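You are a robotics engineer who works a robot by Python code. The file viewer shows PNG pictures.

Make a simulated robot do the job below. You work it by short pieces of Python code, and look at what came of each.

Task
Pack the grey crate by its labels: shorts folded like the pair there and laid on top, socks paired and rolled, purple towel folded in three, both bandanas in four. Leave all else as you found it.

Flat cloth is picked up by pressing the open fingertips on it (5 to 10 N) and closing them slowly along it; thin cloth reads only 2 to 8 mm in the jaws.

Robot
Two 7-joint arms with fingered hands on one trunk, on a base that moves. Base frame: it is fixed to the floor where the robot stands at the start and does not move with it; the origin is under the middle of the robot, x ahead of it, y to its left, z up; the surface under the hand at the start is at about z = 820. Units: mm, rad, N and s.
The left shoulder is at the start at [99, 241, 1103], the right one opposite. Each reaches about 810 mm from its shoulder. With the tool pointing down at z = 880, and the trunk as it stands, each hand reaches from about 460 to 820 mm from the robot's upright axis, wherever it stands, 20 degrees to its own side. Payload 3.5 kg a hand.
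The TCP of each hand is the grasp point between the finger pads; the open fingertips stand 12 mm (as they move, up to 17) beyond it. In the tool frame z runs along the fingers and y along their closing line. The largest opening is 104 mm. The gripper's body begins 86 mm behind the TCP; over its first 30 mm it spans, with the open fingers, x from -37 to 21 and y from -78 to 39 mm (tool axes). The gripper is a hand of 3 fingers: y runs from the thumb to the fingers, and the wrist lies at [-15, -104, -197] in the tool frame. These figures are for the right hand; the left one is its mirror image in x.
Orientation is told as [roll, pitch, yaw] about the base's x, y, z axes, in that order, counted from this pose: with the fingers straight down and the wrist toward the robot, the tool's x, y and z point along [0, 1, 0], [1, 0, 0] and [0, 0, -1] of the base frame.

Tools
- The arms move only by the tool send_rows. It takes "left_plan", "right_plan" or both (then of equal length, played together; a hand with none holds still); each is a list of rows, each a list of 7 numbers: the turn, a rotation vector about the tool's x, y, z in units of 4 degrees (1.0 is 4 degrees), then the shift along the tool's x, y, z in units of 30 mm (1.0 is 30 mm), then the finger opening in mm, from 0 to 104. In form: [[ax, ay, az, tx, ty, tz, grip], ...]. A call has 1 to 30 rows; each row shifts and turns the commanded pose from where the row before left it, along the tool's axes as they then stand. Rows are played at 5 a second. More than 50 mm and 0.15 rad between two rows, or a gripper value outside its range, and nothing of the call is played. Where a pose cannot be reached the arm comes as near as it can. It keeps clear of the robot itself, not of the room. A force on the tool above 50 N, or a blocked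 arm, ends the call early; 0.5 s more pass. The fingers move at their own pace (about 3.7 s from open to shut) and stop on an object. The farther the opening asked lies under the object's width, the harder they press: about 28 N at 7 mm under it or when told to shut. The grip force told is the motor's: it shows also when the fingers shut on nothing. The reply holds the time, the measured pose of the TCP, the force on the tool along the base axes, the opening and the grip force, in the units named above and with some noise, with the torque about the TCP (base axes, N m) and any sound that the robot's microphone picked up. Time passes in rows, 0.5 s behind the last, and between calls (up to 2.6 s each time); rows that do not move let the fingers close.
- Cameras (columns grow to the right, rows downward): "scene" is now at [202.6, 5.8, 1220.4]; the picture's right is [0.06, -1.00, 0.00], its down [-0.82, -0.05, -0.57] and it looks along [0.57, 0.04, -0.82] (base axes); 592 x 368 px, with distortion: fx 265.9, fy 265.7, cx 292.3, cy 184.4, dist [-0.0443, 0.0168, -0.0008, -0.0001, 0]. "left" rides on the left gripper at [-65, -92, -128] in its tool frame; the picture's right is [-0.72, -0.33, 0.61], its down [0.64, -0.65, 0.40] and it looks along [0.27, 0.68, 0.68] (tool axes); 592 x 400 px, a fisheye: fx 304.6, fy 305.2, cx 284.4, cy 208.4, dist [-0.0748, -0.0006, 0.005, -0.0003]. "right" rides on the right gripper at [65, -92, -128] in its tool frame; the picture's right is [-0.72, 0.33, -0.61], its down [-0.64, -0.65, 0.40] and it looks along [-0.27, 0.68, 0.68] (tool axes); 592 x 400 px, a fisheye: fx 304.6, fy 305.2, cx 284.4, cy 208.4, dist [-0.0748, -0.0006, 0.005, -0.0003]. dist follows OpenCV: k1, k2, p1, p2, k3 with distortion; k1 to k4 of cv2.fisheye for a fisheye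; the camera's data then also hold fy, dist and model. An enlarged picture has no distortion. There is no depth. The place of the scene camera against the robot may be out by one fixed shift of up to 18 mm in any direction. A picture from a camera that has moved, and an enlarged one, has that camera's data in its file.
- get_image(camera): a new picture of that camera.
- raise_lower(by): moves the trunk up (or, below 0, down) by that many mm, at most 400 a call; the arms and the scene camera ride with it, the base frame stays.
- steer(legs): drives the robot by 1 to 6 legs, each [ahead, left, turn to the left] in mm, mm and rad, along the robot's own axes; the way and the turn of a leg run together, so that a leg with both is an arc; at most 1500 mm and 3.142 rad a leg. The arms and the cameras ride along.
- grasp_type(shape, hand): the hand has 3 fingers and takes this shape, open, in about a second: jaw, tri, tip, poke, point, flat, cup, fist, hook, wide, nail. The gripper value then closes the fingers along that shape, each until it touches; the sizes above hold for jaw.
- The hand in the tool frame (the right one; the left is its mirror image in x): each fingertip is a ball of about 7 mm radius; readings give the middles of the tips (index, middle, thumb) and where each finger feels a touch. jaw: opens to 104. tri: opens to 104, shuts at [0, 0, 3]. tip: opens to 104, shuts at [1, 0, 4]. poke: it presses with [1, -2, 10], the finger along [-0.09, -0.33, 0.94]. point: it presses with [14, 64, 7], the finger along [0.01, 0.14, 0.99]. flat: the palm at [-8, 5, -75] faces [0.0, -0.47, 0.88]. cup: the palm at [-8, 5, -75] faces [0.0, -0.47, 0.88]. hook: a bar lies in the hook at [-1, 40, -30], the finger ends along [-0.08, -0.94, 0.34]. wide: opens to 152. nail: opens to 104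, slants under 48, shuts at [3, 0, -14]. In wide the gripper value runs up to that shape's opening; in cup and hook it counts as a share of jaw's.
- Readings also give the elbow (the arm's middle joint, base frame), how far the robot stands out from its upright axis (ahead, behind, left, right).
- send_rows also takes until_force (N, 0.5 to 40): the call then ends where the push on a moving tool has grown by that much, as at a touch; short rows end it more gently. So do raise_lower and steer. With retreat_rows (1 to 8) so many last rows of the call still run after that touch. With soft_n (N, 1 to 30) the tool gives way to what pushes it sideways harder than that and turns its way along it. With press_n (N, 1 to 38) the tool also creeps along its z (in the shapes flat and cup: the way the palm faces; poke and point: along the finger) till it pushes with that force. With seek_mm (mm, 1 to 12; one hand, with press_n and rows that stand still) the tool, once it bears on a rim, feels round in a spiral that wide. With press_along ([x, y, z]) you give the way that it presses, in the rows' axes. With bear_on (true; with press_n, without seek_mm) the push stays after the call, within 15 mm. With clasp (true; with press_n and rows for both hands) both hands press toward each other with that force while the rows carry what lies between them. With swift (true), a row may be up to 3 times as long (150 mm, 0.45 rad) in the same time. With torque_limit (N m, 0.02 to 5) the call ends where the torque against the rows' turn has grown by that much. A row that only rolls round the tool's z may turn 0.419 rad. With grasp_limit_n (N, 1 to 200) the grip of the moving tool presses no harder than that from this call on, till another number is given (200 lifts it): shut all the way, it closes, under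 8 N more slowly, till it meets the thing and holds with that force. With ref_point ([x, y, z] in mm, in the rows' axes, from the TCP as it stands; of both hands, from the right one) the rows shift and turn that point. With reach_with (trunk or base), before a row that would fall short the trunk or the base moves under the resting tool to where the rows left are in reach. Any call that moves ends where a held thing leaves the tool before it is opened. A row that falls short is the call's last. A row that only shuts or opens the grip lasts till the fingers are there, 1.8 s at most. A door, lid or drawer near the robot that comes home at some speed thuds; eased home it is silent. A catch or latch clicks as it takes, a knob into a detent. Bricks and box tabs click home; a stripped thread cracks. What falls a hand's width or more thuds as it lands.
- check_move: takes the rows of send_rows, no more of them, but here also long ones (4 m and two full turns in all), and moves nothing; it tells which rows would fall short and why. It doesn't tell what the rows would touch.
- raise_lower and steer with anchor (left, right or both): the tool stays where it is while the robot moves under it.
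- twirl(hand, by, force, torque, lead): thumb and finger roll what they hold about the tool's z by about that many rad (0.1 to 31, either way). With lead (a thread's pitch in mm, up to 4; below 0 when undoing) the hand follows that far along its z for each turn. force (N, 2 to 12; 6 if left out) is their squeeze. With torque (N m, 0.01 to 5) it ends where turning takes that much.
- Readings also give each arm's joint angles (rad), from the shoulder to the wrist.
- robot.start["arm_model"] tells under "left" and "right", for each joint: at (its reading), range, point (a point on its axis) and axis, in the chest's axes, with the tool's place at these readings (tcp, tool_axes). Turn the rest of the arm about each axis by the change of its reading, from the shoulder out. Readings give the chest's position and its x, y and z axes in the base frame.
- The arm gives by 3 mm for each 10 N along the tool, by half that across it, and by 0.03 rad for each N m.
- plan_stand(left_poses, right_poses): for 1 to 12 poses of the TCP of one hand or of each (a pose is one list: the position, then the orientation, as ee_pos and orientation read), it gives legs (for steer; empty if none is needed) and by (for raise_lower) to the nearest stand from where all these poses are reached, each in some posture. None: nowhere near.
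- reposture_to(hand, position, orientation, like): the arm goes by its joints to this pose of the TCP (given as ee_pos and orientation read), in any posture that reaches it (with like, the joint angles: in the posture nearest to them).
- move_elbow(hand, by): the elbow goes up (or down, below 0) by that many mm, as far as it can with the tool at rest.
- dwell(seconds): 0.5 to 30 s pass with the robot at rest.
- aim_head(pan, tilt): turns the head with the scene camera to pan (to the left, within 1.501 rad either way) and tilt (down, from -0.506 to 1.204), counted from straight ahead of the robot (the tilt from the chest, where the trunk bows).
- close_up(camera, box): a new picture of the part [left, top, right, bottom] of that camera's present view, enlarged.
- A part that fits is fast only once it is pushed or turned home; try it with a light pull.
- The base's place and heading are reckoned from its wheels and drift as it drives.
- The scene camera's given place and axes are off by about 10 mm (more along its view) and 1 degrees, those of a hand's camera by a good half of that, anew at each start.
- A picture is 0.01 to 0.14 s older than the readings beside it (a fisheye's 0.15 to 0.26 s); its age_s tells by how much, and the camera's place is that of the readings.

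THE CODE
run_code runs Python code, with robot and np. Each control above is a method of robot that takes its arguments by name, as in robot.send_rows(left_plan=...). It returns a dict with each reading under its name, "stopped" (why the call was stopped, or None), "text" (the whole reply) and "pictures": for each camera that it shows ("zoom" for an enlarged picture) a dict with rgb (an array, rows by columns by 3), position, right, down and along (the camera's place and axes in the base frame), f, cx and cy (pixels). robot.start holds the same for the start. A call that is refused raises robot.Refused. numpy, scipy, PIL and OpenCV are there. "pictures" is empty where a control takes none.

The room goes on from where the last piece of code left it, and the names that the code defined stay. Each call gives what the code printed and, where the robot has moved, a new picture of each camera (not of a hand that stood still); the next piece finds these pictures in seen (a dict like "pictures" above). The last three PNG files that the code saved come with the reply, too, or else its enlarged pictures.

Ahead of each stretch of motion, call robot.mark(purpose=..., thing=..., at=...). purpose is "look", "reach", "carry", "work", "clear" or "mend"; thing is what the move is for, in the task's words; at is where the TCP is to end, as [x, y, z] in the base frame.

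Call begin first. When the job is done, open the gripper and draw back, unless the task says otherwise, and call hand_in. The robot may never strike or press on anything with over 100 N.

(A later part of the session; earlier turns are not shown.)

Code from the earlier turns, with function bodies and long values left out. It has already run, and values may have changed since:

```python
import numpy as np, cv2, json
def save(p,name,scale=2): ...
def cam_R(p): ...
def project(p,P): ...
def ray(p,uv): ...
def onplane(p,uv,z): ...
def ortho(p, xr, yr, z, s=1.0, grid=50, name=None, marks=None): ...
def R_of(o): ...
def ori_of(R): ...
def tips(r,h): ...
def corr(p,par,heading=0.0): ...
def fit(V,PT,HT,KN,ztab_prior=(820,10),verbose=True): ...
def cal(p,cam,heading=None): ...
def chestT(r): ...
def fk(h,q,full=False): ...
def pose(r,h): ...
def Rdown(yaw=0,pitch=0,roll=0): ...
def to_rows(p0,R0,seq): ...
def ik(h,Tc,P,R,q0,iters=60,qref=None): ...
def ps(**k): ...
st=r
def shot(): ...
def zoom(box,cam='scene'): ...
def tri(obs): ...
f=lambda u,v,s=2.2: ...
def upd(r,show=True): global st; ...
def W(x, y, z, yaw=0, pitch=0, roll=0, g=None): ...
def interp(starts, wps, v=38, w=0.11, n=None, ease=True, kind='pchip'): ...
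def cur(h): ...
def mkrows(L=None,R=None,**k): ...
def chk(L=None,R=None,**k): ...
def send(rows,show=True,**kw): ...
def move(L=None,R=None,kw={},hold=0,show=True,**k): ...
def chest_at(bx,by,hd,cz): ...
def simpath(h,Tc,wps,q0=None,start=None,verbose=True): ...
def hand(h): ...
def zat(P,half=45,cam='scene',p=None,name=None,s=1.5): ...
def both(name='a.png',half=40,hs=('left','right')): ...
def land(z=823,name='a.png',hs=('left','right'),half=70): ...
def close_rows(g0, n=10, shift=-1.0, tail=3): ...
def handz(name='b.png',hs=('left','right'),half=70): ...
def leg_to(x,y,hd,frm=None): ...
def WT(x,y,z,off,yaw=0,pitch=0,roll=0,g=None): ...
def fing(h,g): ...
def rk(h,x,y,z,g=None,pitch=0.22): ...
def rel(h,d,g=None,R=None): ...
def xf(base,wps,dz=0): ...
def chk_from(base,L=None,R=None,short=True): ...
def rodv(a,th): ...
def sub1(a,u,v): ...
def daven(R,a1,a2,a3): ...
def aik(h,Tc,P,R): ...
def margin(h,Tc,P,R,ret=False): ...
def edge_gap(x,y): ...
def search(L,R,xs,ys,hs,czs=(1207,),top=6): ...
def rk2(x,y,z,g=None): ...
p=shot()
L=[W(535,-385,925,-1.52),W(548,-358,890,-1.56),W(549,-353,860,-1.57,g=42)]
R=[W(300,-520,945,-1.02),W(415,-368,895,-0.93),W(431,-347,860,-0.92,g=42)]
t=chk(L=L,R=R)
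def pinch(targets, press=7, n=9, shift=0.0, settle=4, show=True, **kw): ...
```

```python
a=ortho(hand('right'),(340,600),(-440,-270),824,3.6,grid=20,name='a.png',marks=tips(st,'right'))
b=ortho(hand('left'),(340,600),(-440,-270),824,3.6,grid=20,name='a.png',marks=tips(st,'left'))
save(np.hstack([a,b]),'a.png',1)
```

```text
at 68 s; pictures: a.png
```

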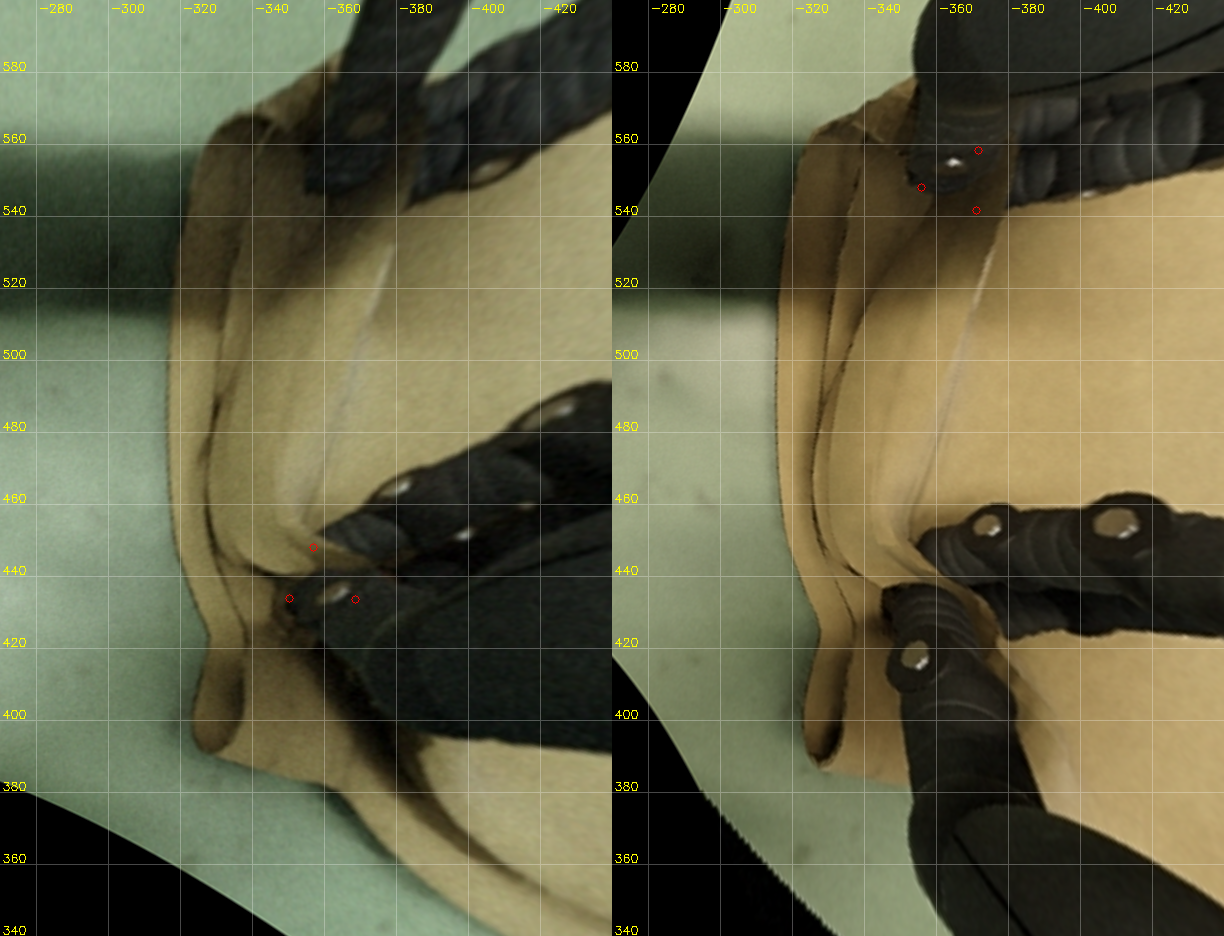

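```python
robot.mark(purpose="mend",thing="shorts",at=[420,-350,836])
L=[W(547,-360,845,-1.57,g=20),W(547,-353,850,-1.57,g=38)]
R=[W(432,-354,846,-0.85,g=24),W(419,-350,852,-0.56,g=46)]
move(L=L,R=R,n=6,hold=3,ease=False)
a=ortho(hand('right'),(340,600),(-440,-270),824,3.6,grid=20,name='a.png',marks=np.vstack([tips(st,'right'),tips(st,'left')]))
b=ortho(hand('left'),(340,600),(-440,-270),824,3.6,grid=20,name='a.png',marks=np.vstack([tips(st,'right'),tips(st,'left')]))
save(np.hstack([a,b]),'a.png',1); handz(half=100)
```

```text
t 69.7 stopped: None base [92.0, -102.0, -0.935] chest z 1207.5
  left [548.8, -351.5, 845.4] [-0.002, 0.007, -1.574] F [-0.2, -0.3, -0.7] w 36.0 gf 0.1
  right [418.1, -350.3, 847.8] [-0.002, 0.007, -0.566] F [-0.1, -0.1, -0.4] w 43.8 gf 0.0
   > left joints allow a turn about the tool's z of: [3.142, -1.571]
   > right joints allow a turn about the tool's z of: [1.047, -2.443]
at 70 s; pictures: scene, right, left, a.png, b.png
```

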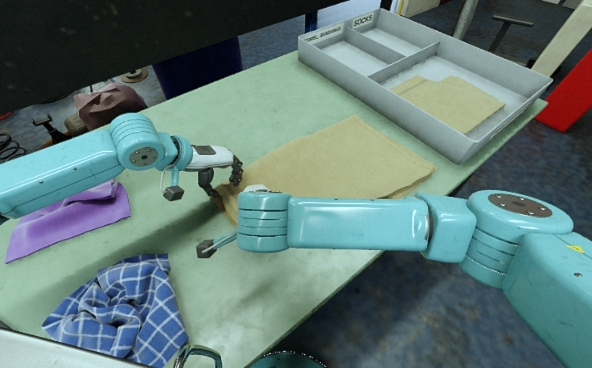

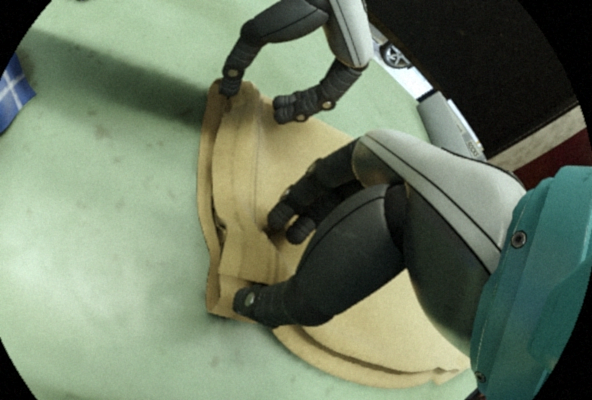

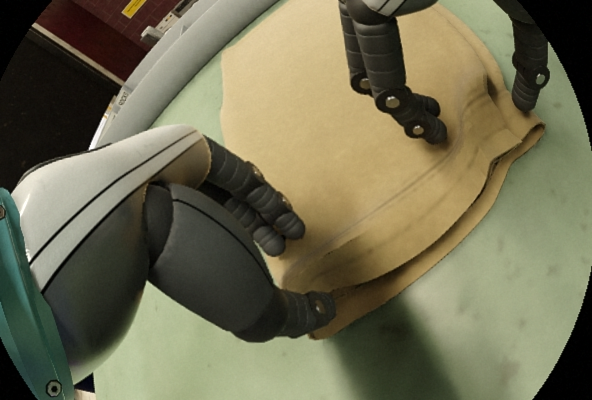

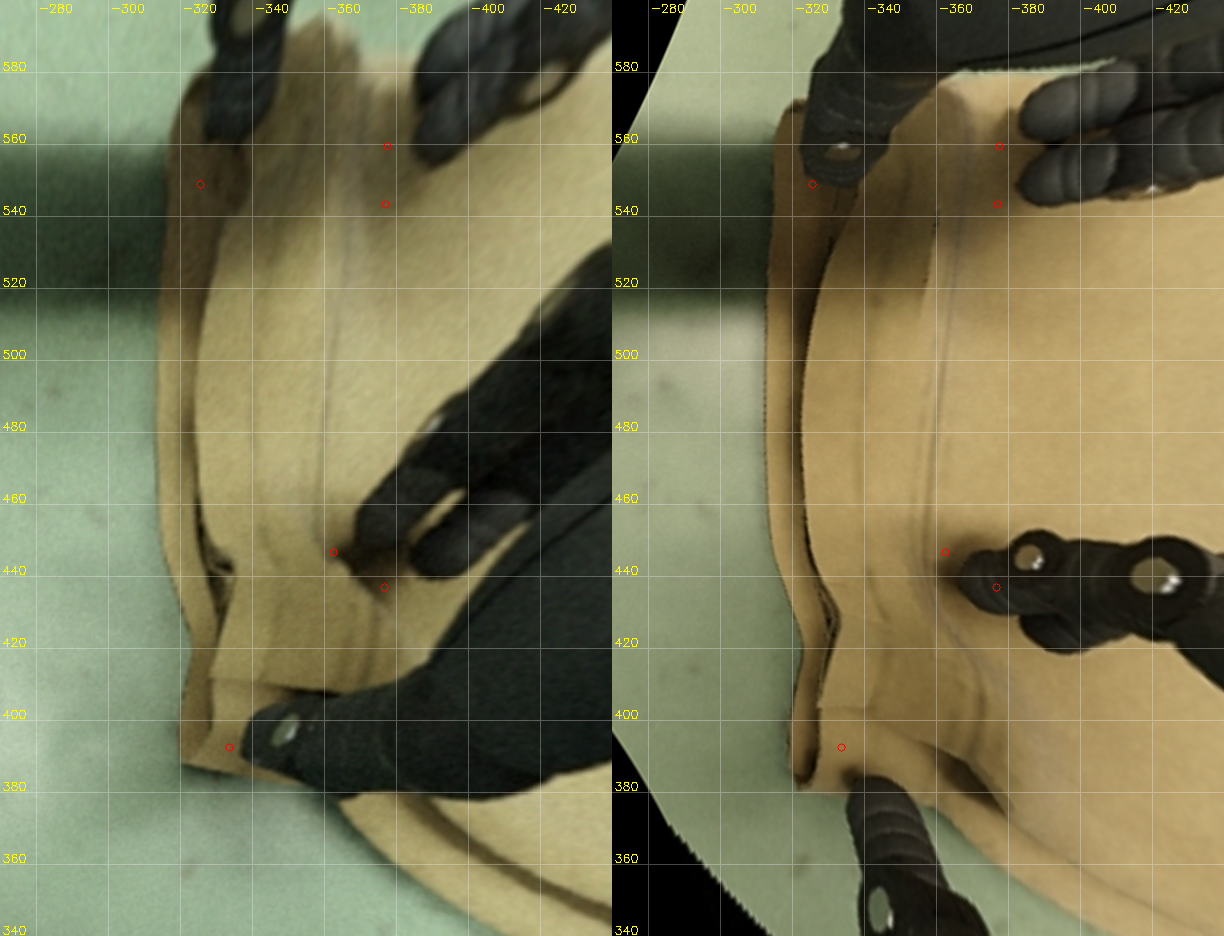

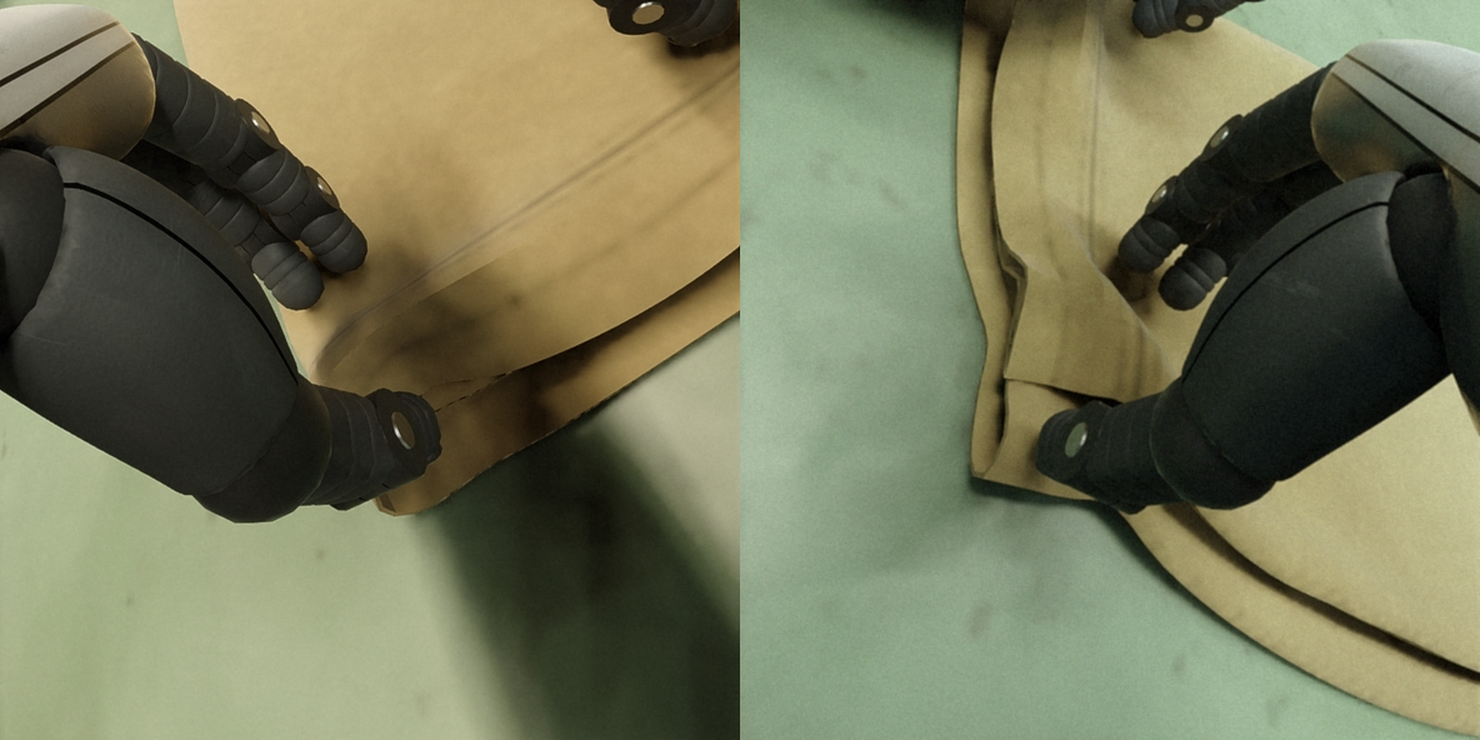

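```python
pinch({'left':W(549,-350,840,-1.57,g=38),'right':W(417,-350,840,-0.56,g=46)},press=8,shift=1.0,settle=3)
handz(half=100)
```

```text
t 73.3 stopped: None base [92.0, -102.0, -0.935] chest z 1207.5
  left [548.2, -368.0, 834.4] [0.0, -0.005, -1.565] F [-0.9, 1.2, 7.3] w 8.8 gf 28.2
  right [435.6, -358.7, 834.6] [0.007, -0.005, -0.553] F [0.8, 1.0, 7.9] w 10.1 gf 28.1
   > left joints allow a turn about the tool's z of: [3.142, -1.571]
   > right joints allow a turn about the tool's z of: [1.047, -2.269]
at 73 s; pictures: scene, right, left, b.png
```

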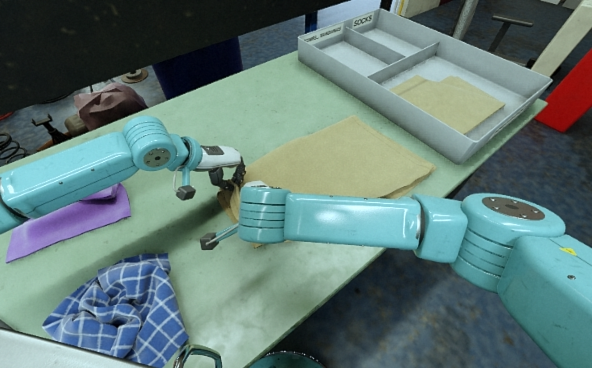

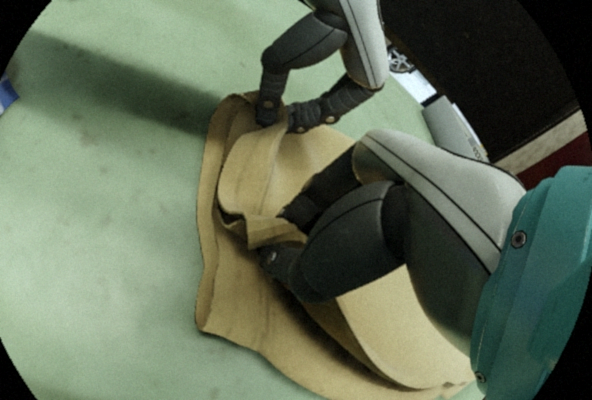

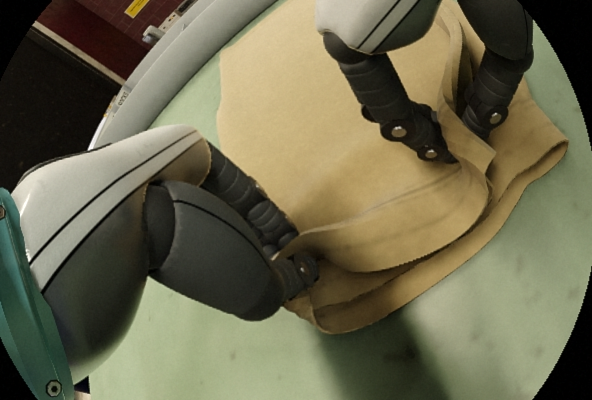

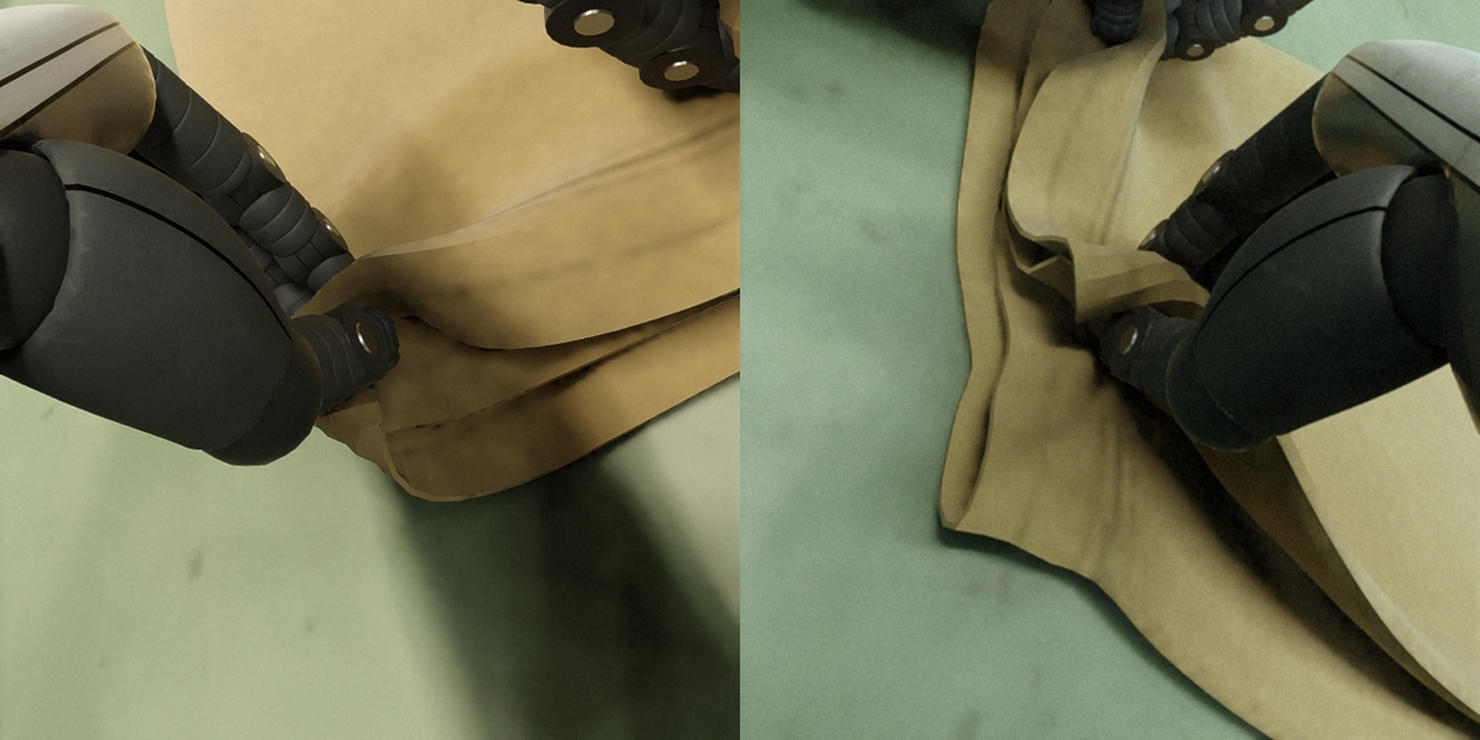

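```python
robot.mark(purpose="mend",thing="shorts",at=[417,-350,836])
L=[W(548,-364,845,-1.57,-0.03,g=20),W(549,-352,850,-1.57,-0.09,g=40)]
R=[W(430,-357,846,-0.56,-0.03,g=24),W(418,-351,851,-0.56,-0.08,g=48)]
move(L=L,R=R,n=6,hold=3,ease=False)
def tq(h):
    R=R_of(st[h+'_orientation']); return R.T@np.array(st[h+'_ft_torque']),R.T@np.array(st[h+'_force'])
T0={h:tq(h) for h in('left','right')}; print(T0)
def wb():
    a=ortho(hand('right'),(340,600),(-440,-270),824,3.6,grid=20,name='a.png',marks=np.vstack([tips(st,'right'),tips(st,'left')]))
    b=ortho(hand('left'),(340,600),(-440,-270),824,3.6,grid=20,name='a.png',marks=np.vstack([tips(st,'right'),tips(st,'left')]))
    save(np.hstack([a,b]),'a.png',1); handz(half=100)
wb()
```

```text
t 75.2 stopped: None base [92.0, -102.0, -0.935] chest z 1207.5
  left [549.5, -351.1, 846.2] [0.002, -0.084, -1.567] F [0.5, -0.1, -0.8] w 38.5 gf 0.1
  right [417.0, -352.2, 847.0] [-0.002, -0.071, -0.564] F [-0.7, 0.1, 0.0] w 45.1 gf 0.0
   > left joints allow a turn about the tool's z of: [3.316, -1.92]
   > right joints allow a turn about the tool's z of: [1.222, -1.222]
{'left': (array([-0.04 , -0.102,  0.021]), array([0.498, 0.034, 0.807])), 'right': (array([-0.093,  0.06 , -0.016]), array([-0.29 , -0.643, -0.045]))}
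at 75 s; pictures: scene, right, left, a.png, b.png
```

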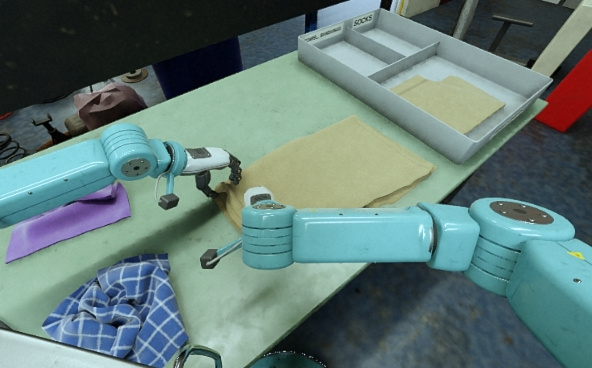

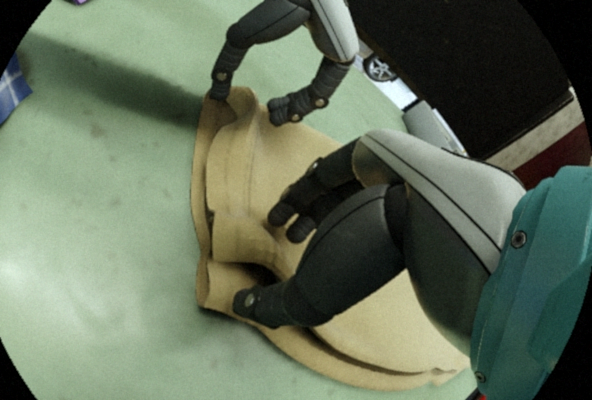

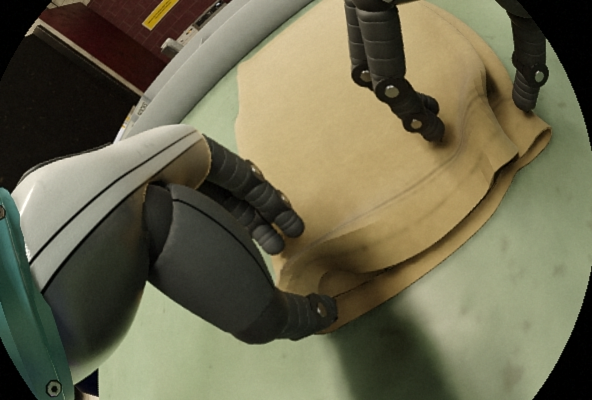

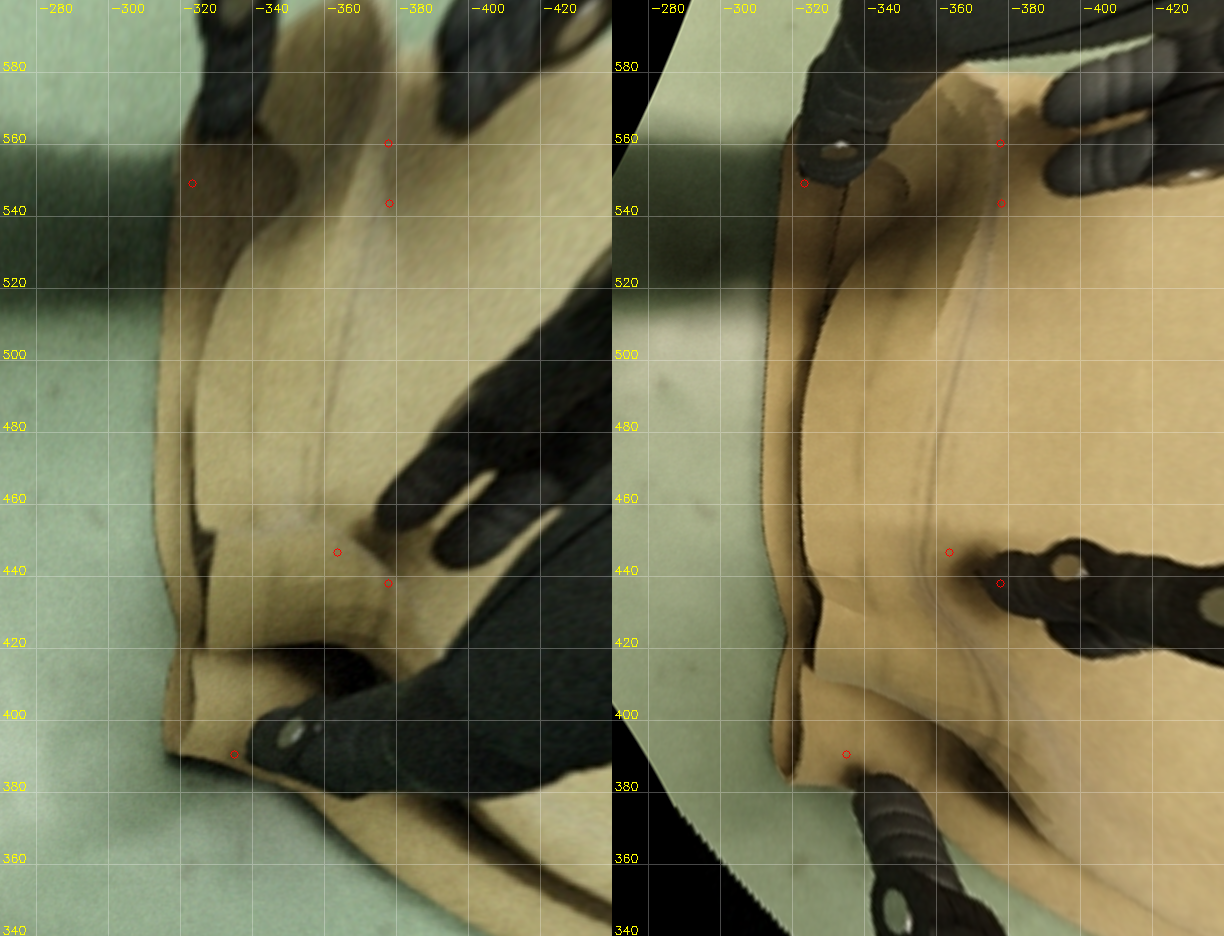

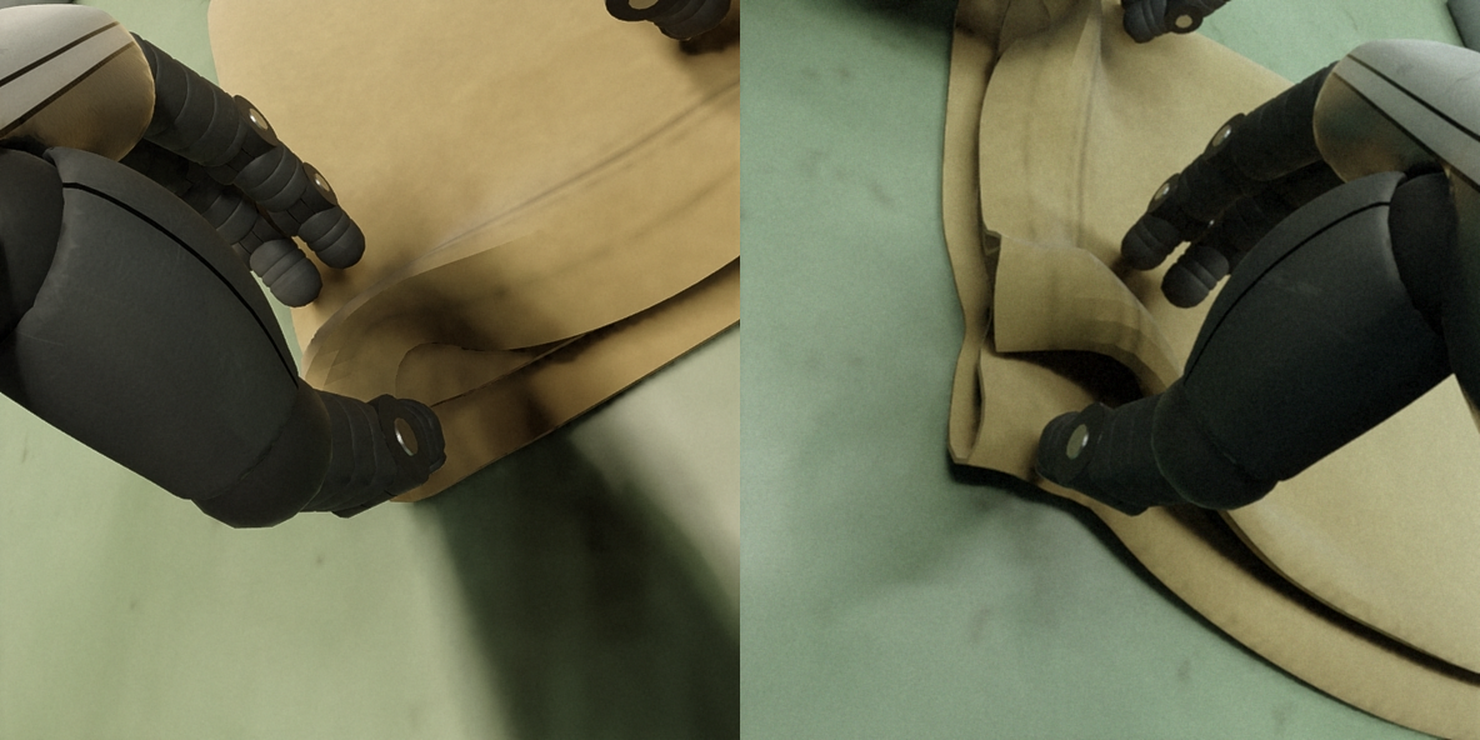

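```python
rows,_=mkrows(L=[W(549,-353,840,-1.567,-0.085,g=40)],R=[W(421,-352,840,-0.564,-0.075,g=48)],v=9,ease=False)
for k in rows: rows[k]+=[[0,0,0,0,0,0,rows[k][-1][6]]]*4
r=send(rows,press_n=9)
for h in('left','right'):
    t,F=tq(h); print(h,t-T0[h][0],F-T0[h][1],'centre of pressure y (mm)',1000*(t-T0[h][0])[0]/(F-T0[h][1])[2],tips(st,h)[:,2],st[h+'_fingertips'])
wb()
```

```text
t 76.8 stopped: None base [92.0, -102.0, -0.935] chest z 1207.5
  left [548.9, -354.5, 834.1] [0.005, -0.082, -1.567] F [0.9, 1.5, 7.7] w 40.6 gf 0.0
  right [421.6, -352.2, 835.3] [0.002, -0.073, -0.56] F [-2.3, -0.4, 8.5] w 48.3 gf 0.0
   > left joints allow a turn about the tool's z of: [3.316, -1.745]
   > right joints allow a turn about the tool's z of: [1.222, -1.222]
left [0.23  0.041 0.005] [ 0.447 -0.895 -8.599] centre of pressure y (mm) -26.72018880474934 [831.987 831.755 829.313] [[-6.2, 26.9, 4.3], [10.5, 26.7, 4.6], [-0.5, -28.0, 2.5]]
right [ 0.262 -0.029 -0.072] [-1.254 -0.468 -8.562] centre of pressure y (mm) -30.570756987400387 [833.876 833.864 830.473] [[6.0, 30.9, 3.7], [-10.6, 31.2, 3.7], [0.2, -32.0, 2.5]]
at 77 s; pictures: scene, right, left, a.png, b.png
```

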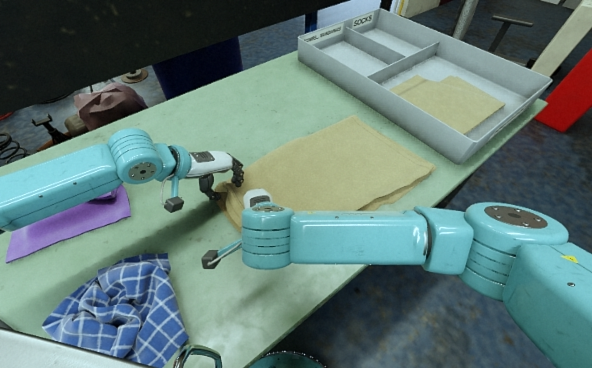

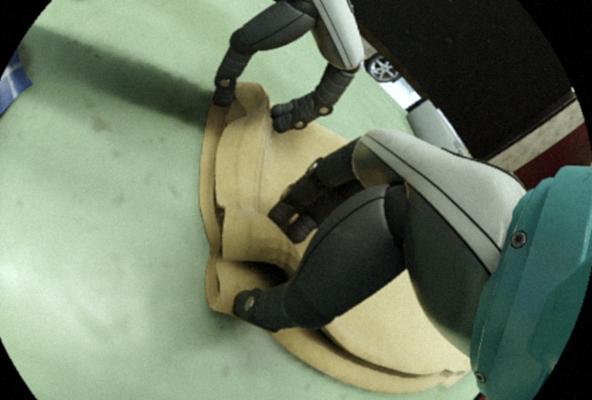

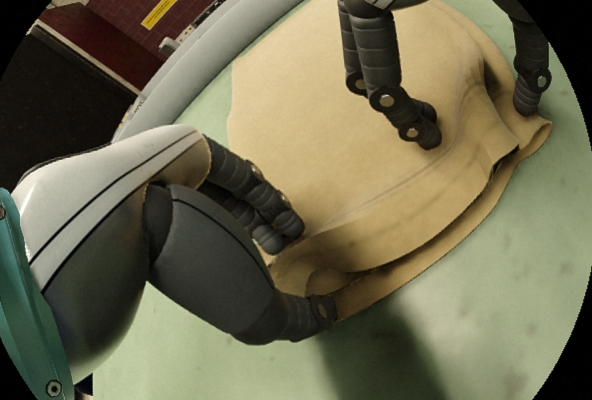

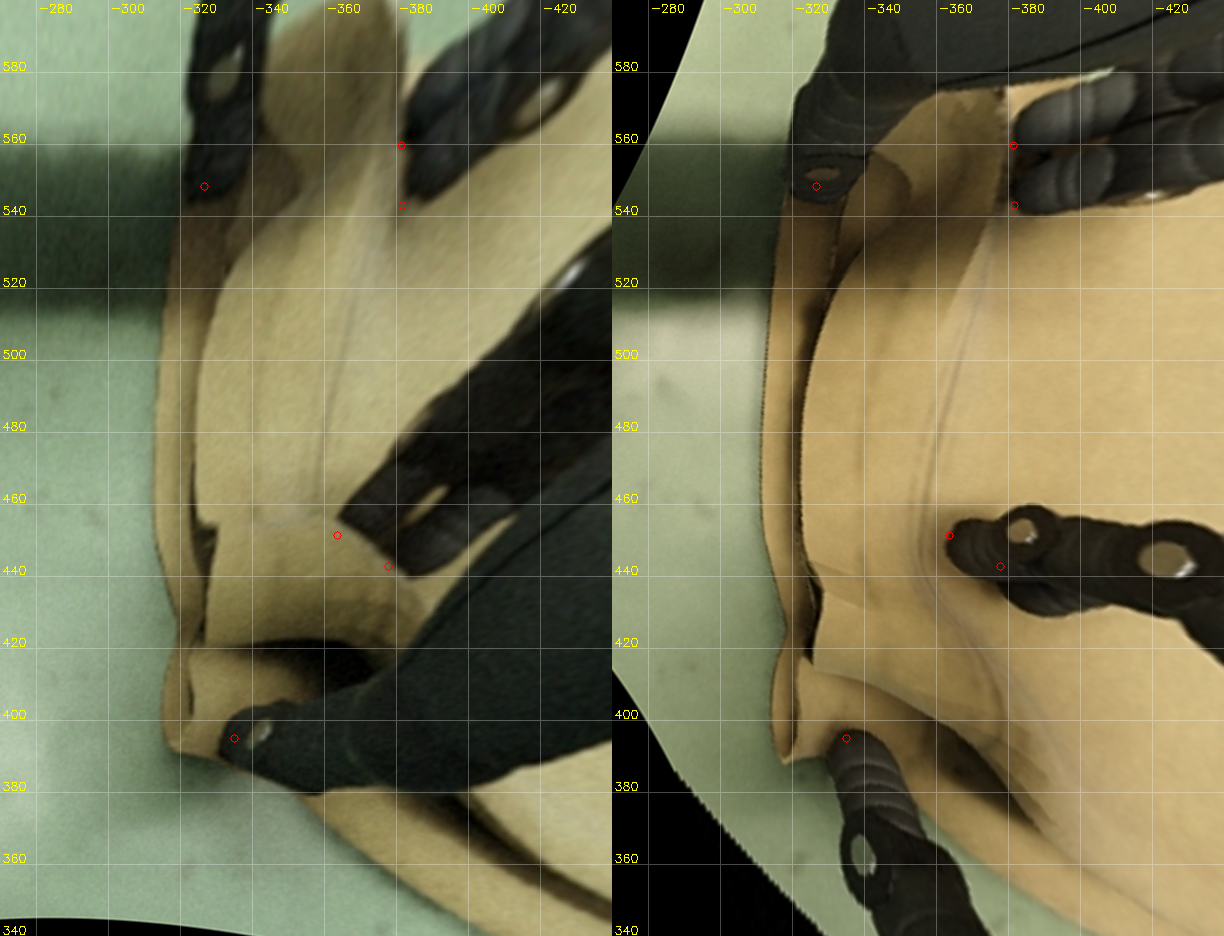

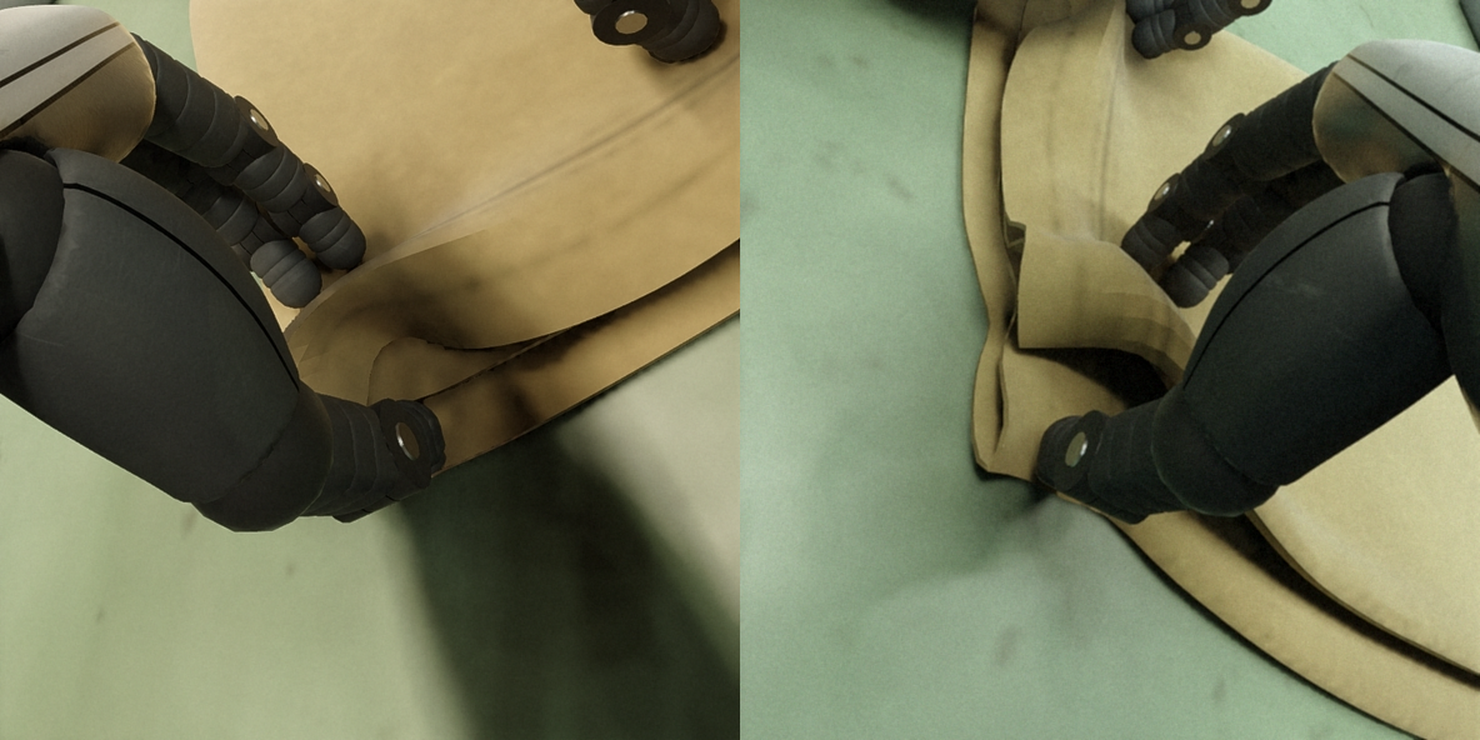

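```python
def close_seq(h,g0,n=10,stay='fingers',dz=2.2,extra=1.0,start=None,cap=0.16):
    # closing rows that keep the thumb at its height, the fingers dz above it
    P0,R0=start if start is not None else pose(st,h); o=ori_of(R0); seq=[]
    th=lambda g:np.array([0,-(g/2+8),2.5]); fi=lambda g:np.array([0,g/2+7,4.0])
    T=P0+R0@th(g0); F=P0+R0@fi(g0); ph0=o[1]
    for i in range(n):
        a=(i+1)/n; g=g0*(1-a); ge=max(g,6)
        ph=-np.clip((dz+1.5)/(ge+15),-cap,cap); b=min(1,3*a); ph=(1-b)*ph0+b*ph
        R=R_of([o[0],ph,o[2]])
        P={'fingers':F-R@fi(ge),'thumb':T-R@th(ge),'mid':(F+T)/2-R@(fi(ge)+th(ge))/2}[stay].copy()
        P[2]=T[2]-(R@th(ge))[2]-extra*a
        seq.append((P,R,g))
    return to_rows(P0,R0,seq)+[[0,0,0,0,0,0,0]]*2
rows={'left_plan':close_seq('left',40),'right_plan':close_seq('right',48)}
r=send(rows,press_n=9)
for h in('left','right'):
    print(h,tips(st,h)[:,2],st[h+'_fingertips'])
wb()
```

```text
t 79.6 stopped: None base [92.0, -102.0, -0.935] chest z 1207.6
  left [548.5, -371.7, 833.0] [0.003, -0.169, -1.573] F [0.5, 1.1, 9.3] w 9.8 gf 28.1
  right [440.1, -361.7, 832.8] [-0.002, -0.169, -0.559] F [-0.4, 1.8, 9.1] w 10.8 gf 27.4
   > left joints allow a turn about the tool's z of: [3.316, -1.92]
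   > right joints allow a turn about the tool's z of: [0.873, -1.222]
left [831.335 832.192 831.872] [[-9.1, 9.6, 3.3], [11.0, 12.0, 2.9], [0.5, -7.3, -0.1]]
right [831.557 831.303 831.376] [[3.2, 11.4, 3.2], [-10.7, 10.9, 3.4], [-0.3, -7.3, 0.2]]
at 80 s; pictures: scene, right, left, a.png, b.png
```

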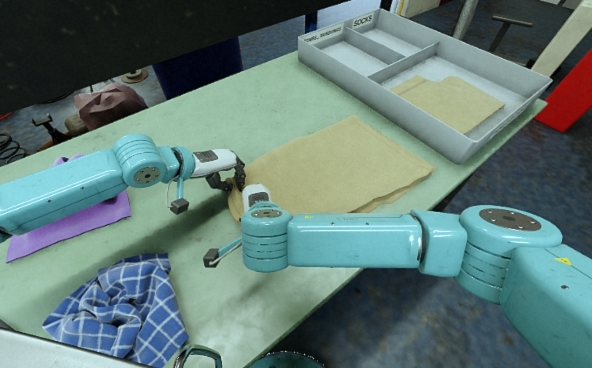

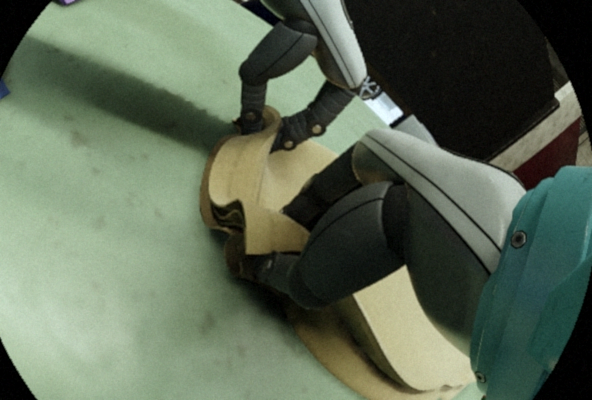

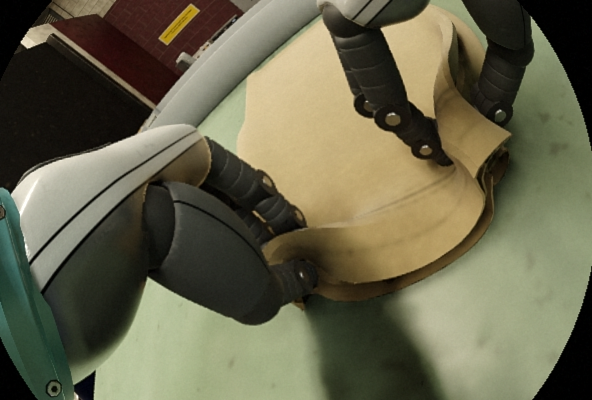

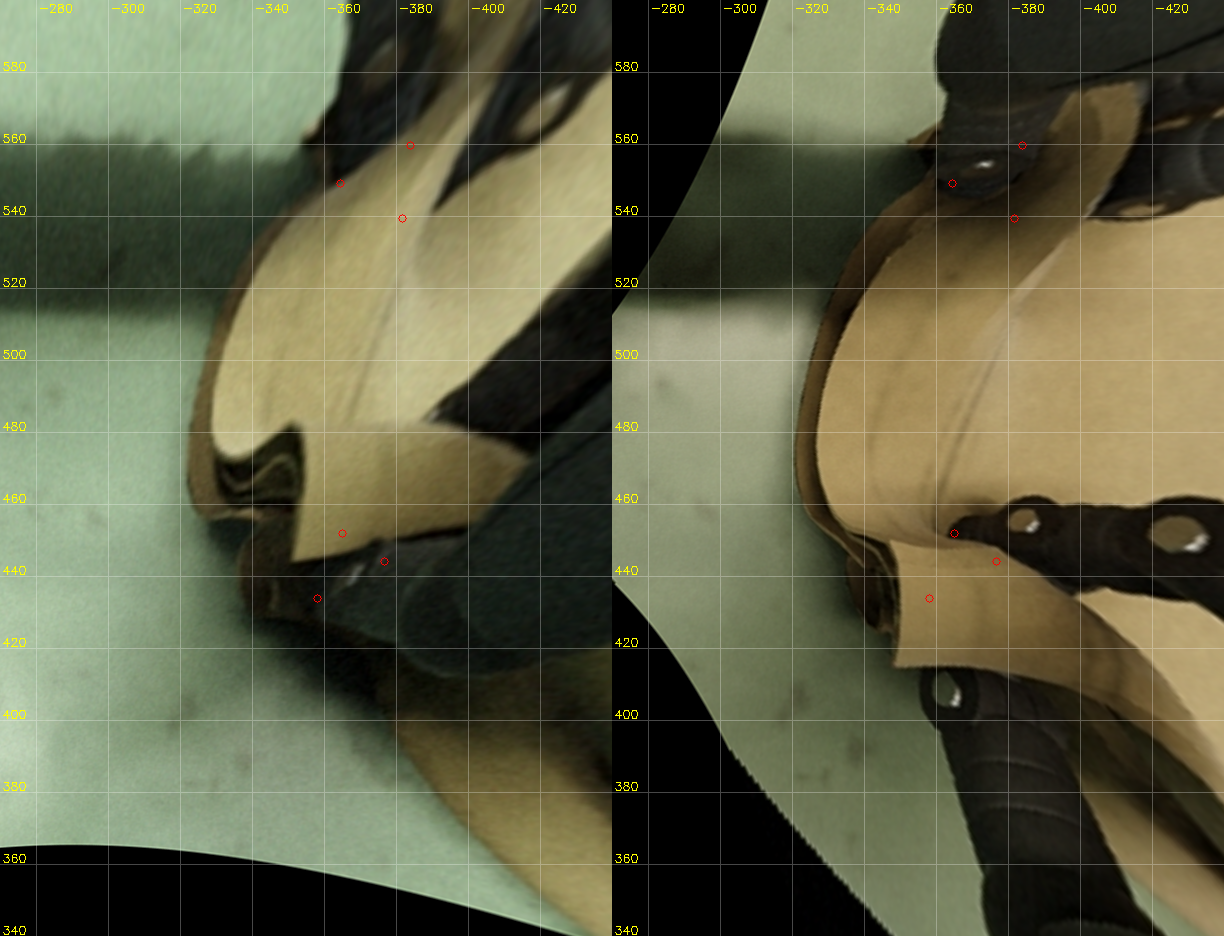

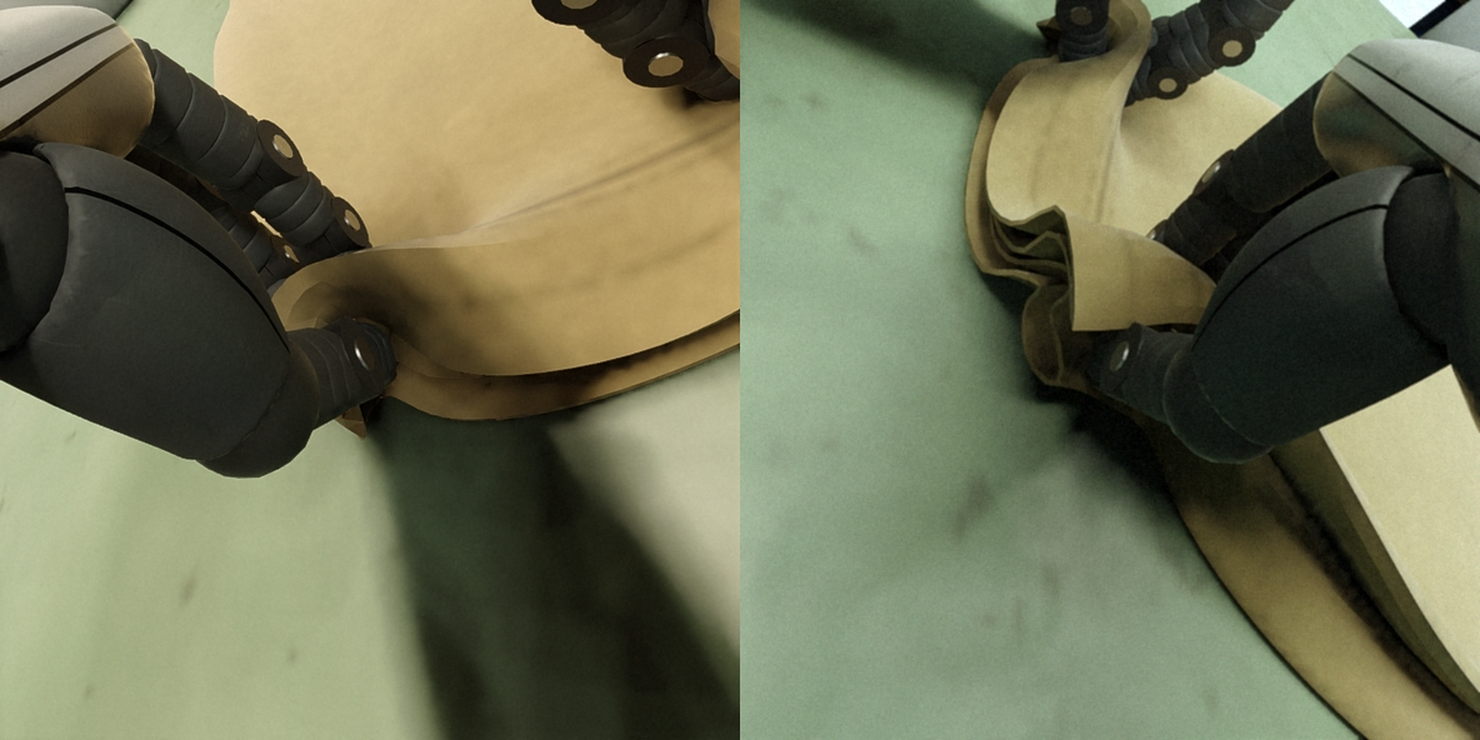

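```python
robot.mark(purpose="work",thing="shorts",at=[549,-378,1010])
L=[W(549,-372,900,-1.57,-0.12),W(551,-378,1012,-1.57,-0.03)]
R=[W(439,-362,900,-0.58,-0.12),W(437,-370,1012,-0.65,-0.03)]
t=chk(L=L,R=R,v=22)
if 'every' in t:
    move(L=L,R=R,v=22,hold=1)
    p=shot(); ortho(p,(200,700),(-850,-150),828,1.8,name='a.png');
```

```text
10 rows: every row is in reach
t 82.4 stopped: None base [92.0, -102.0, -0.935] chest z 1206.4
  left [550.8, -377.9, 1006.5] [-0.005, -0.023, -1.569] F [-3.6, -0.3, -1.2] w 4.2 gf 27.6
  right [437.5, -372.1, 1007.9] [0.002, -0.026, -0.655] F [4.0, 0.2, -1.4] w 4.9 gf 28.1
   > left joints allow a turn about the tool's z of: [3.142, -2.618]
   > right joints allow a turn about the tool's z of: [1.047, -2.618]
at 83 s; pictures: scene, right, left, a.png
```

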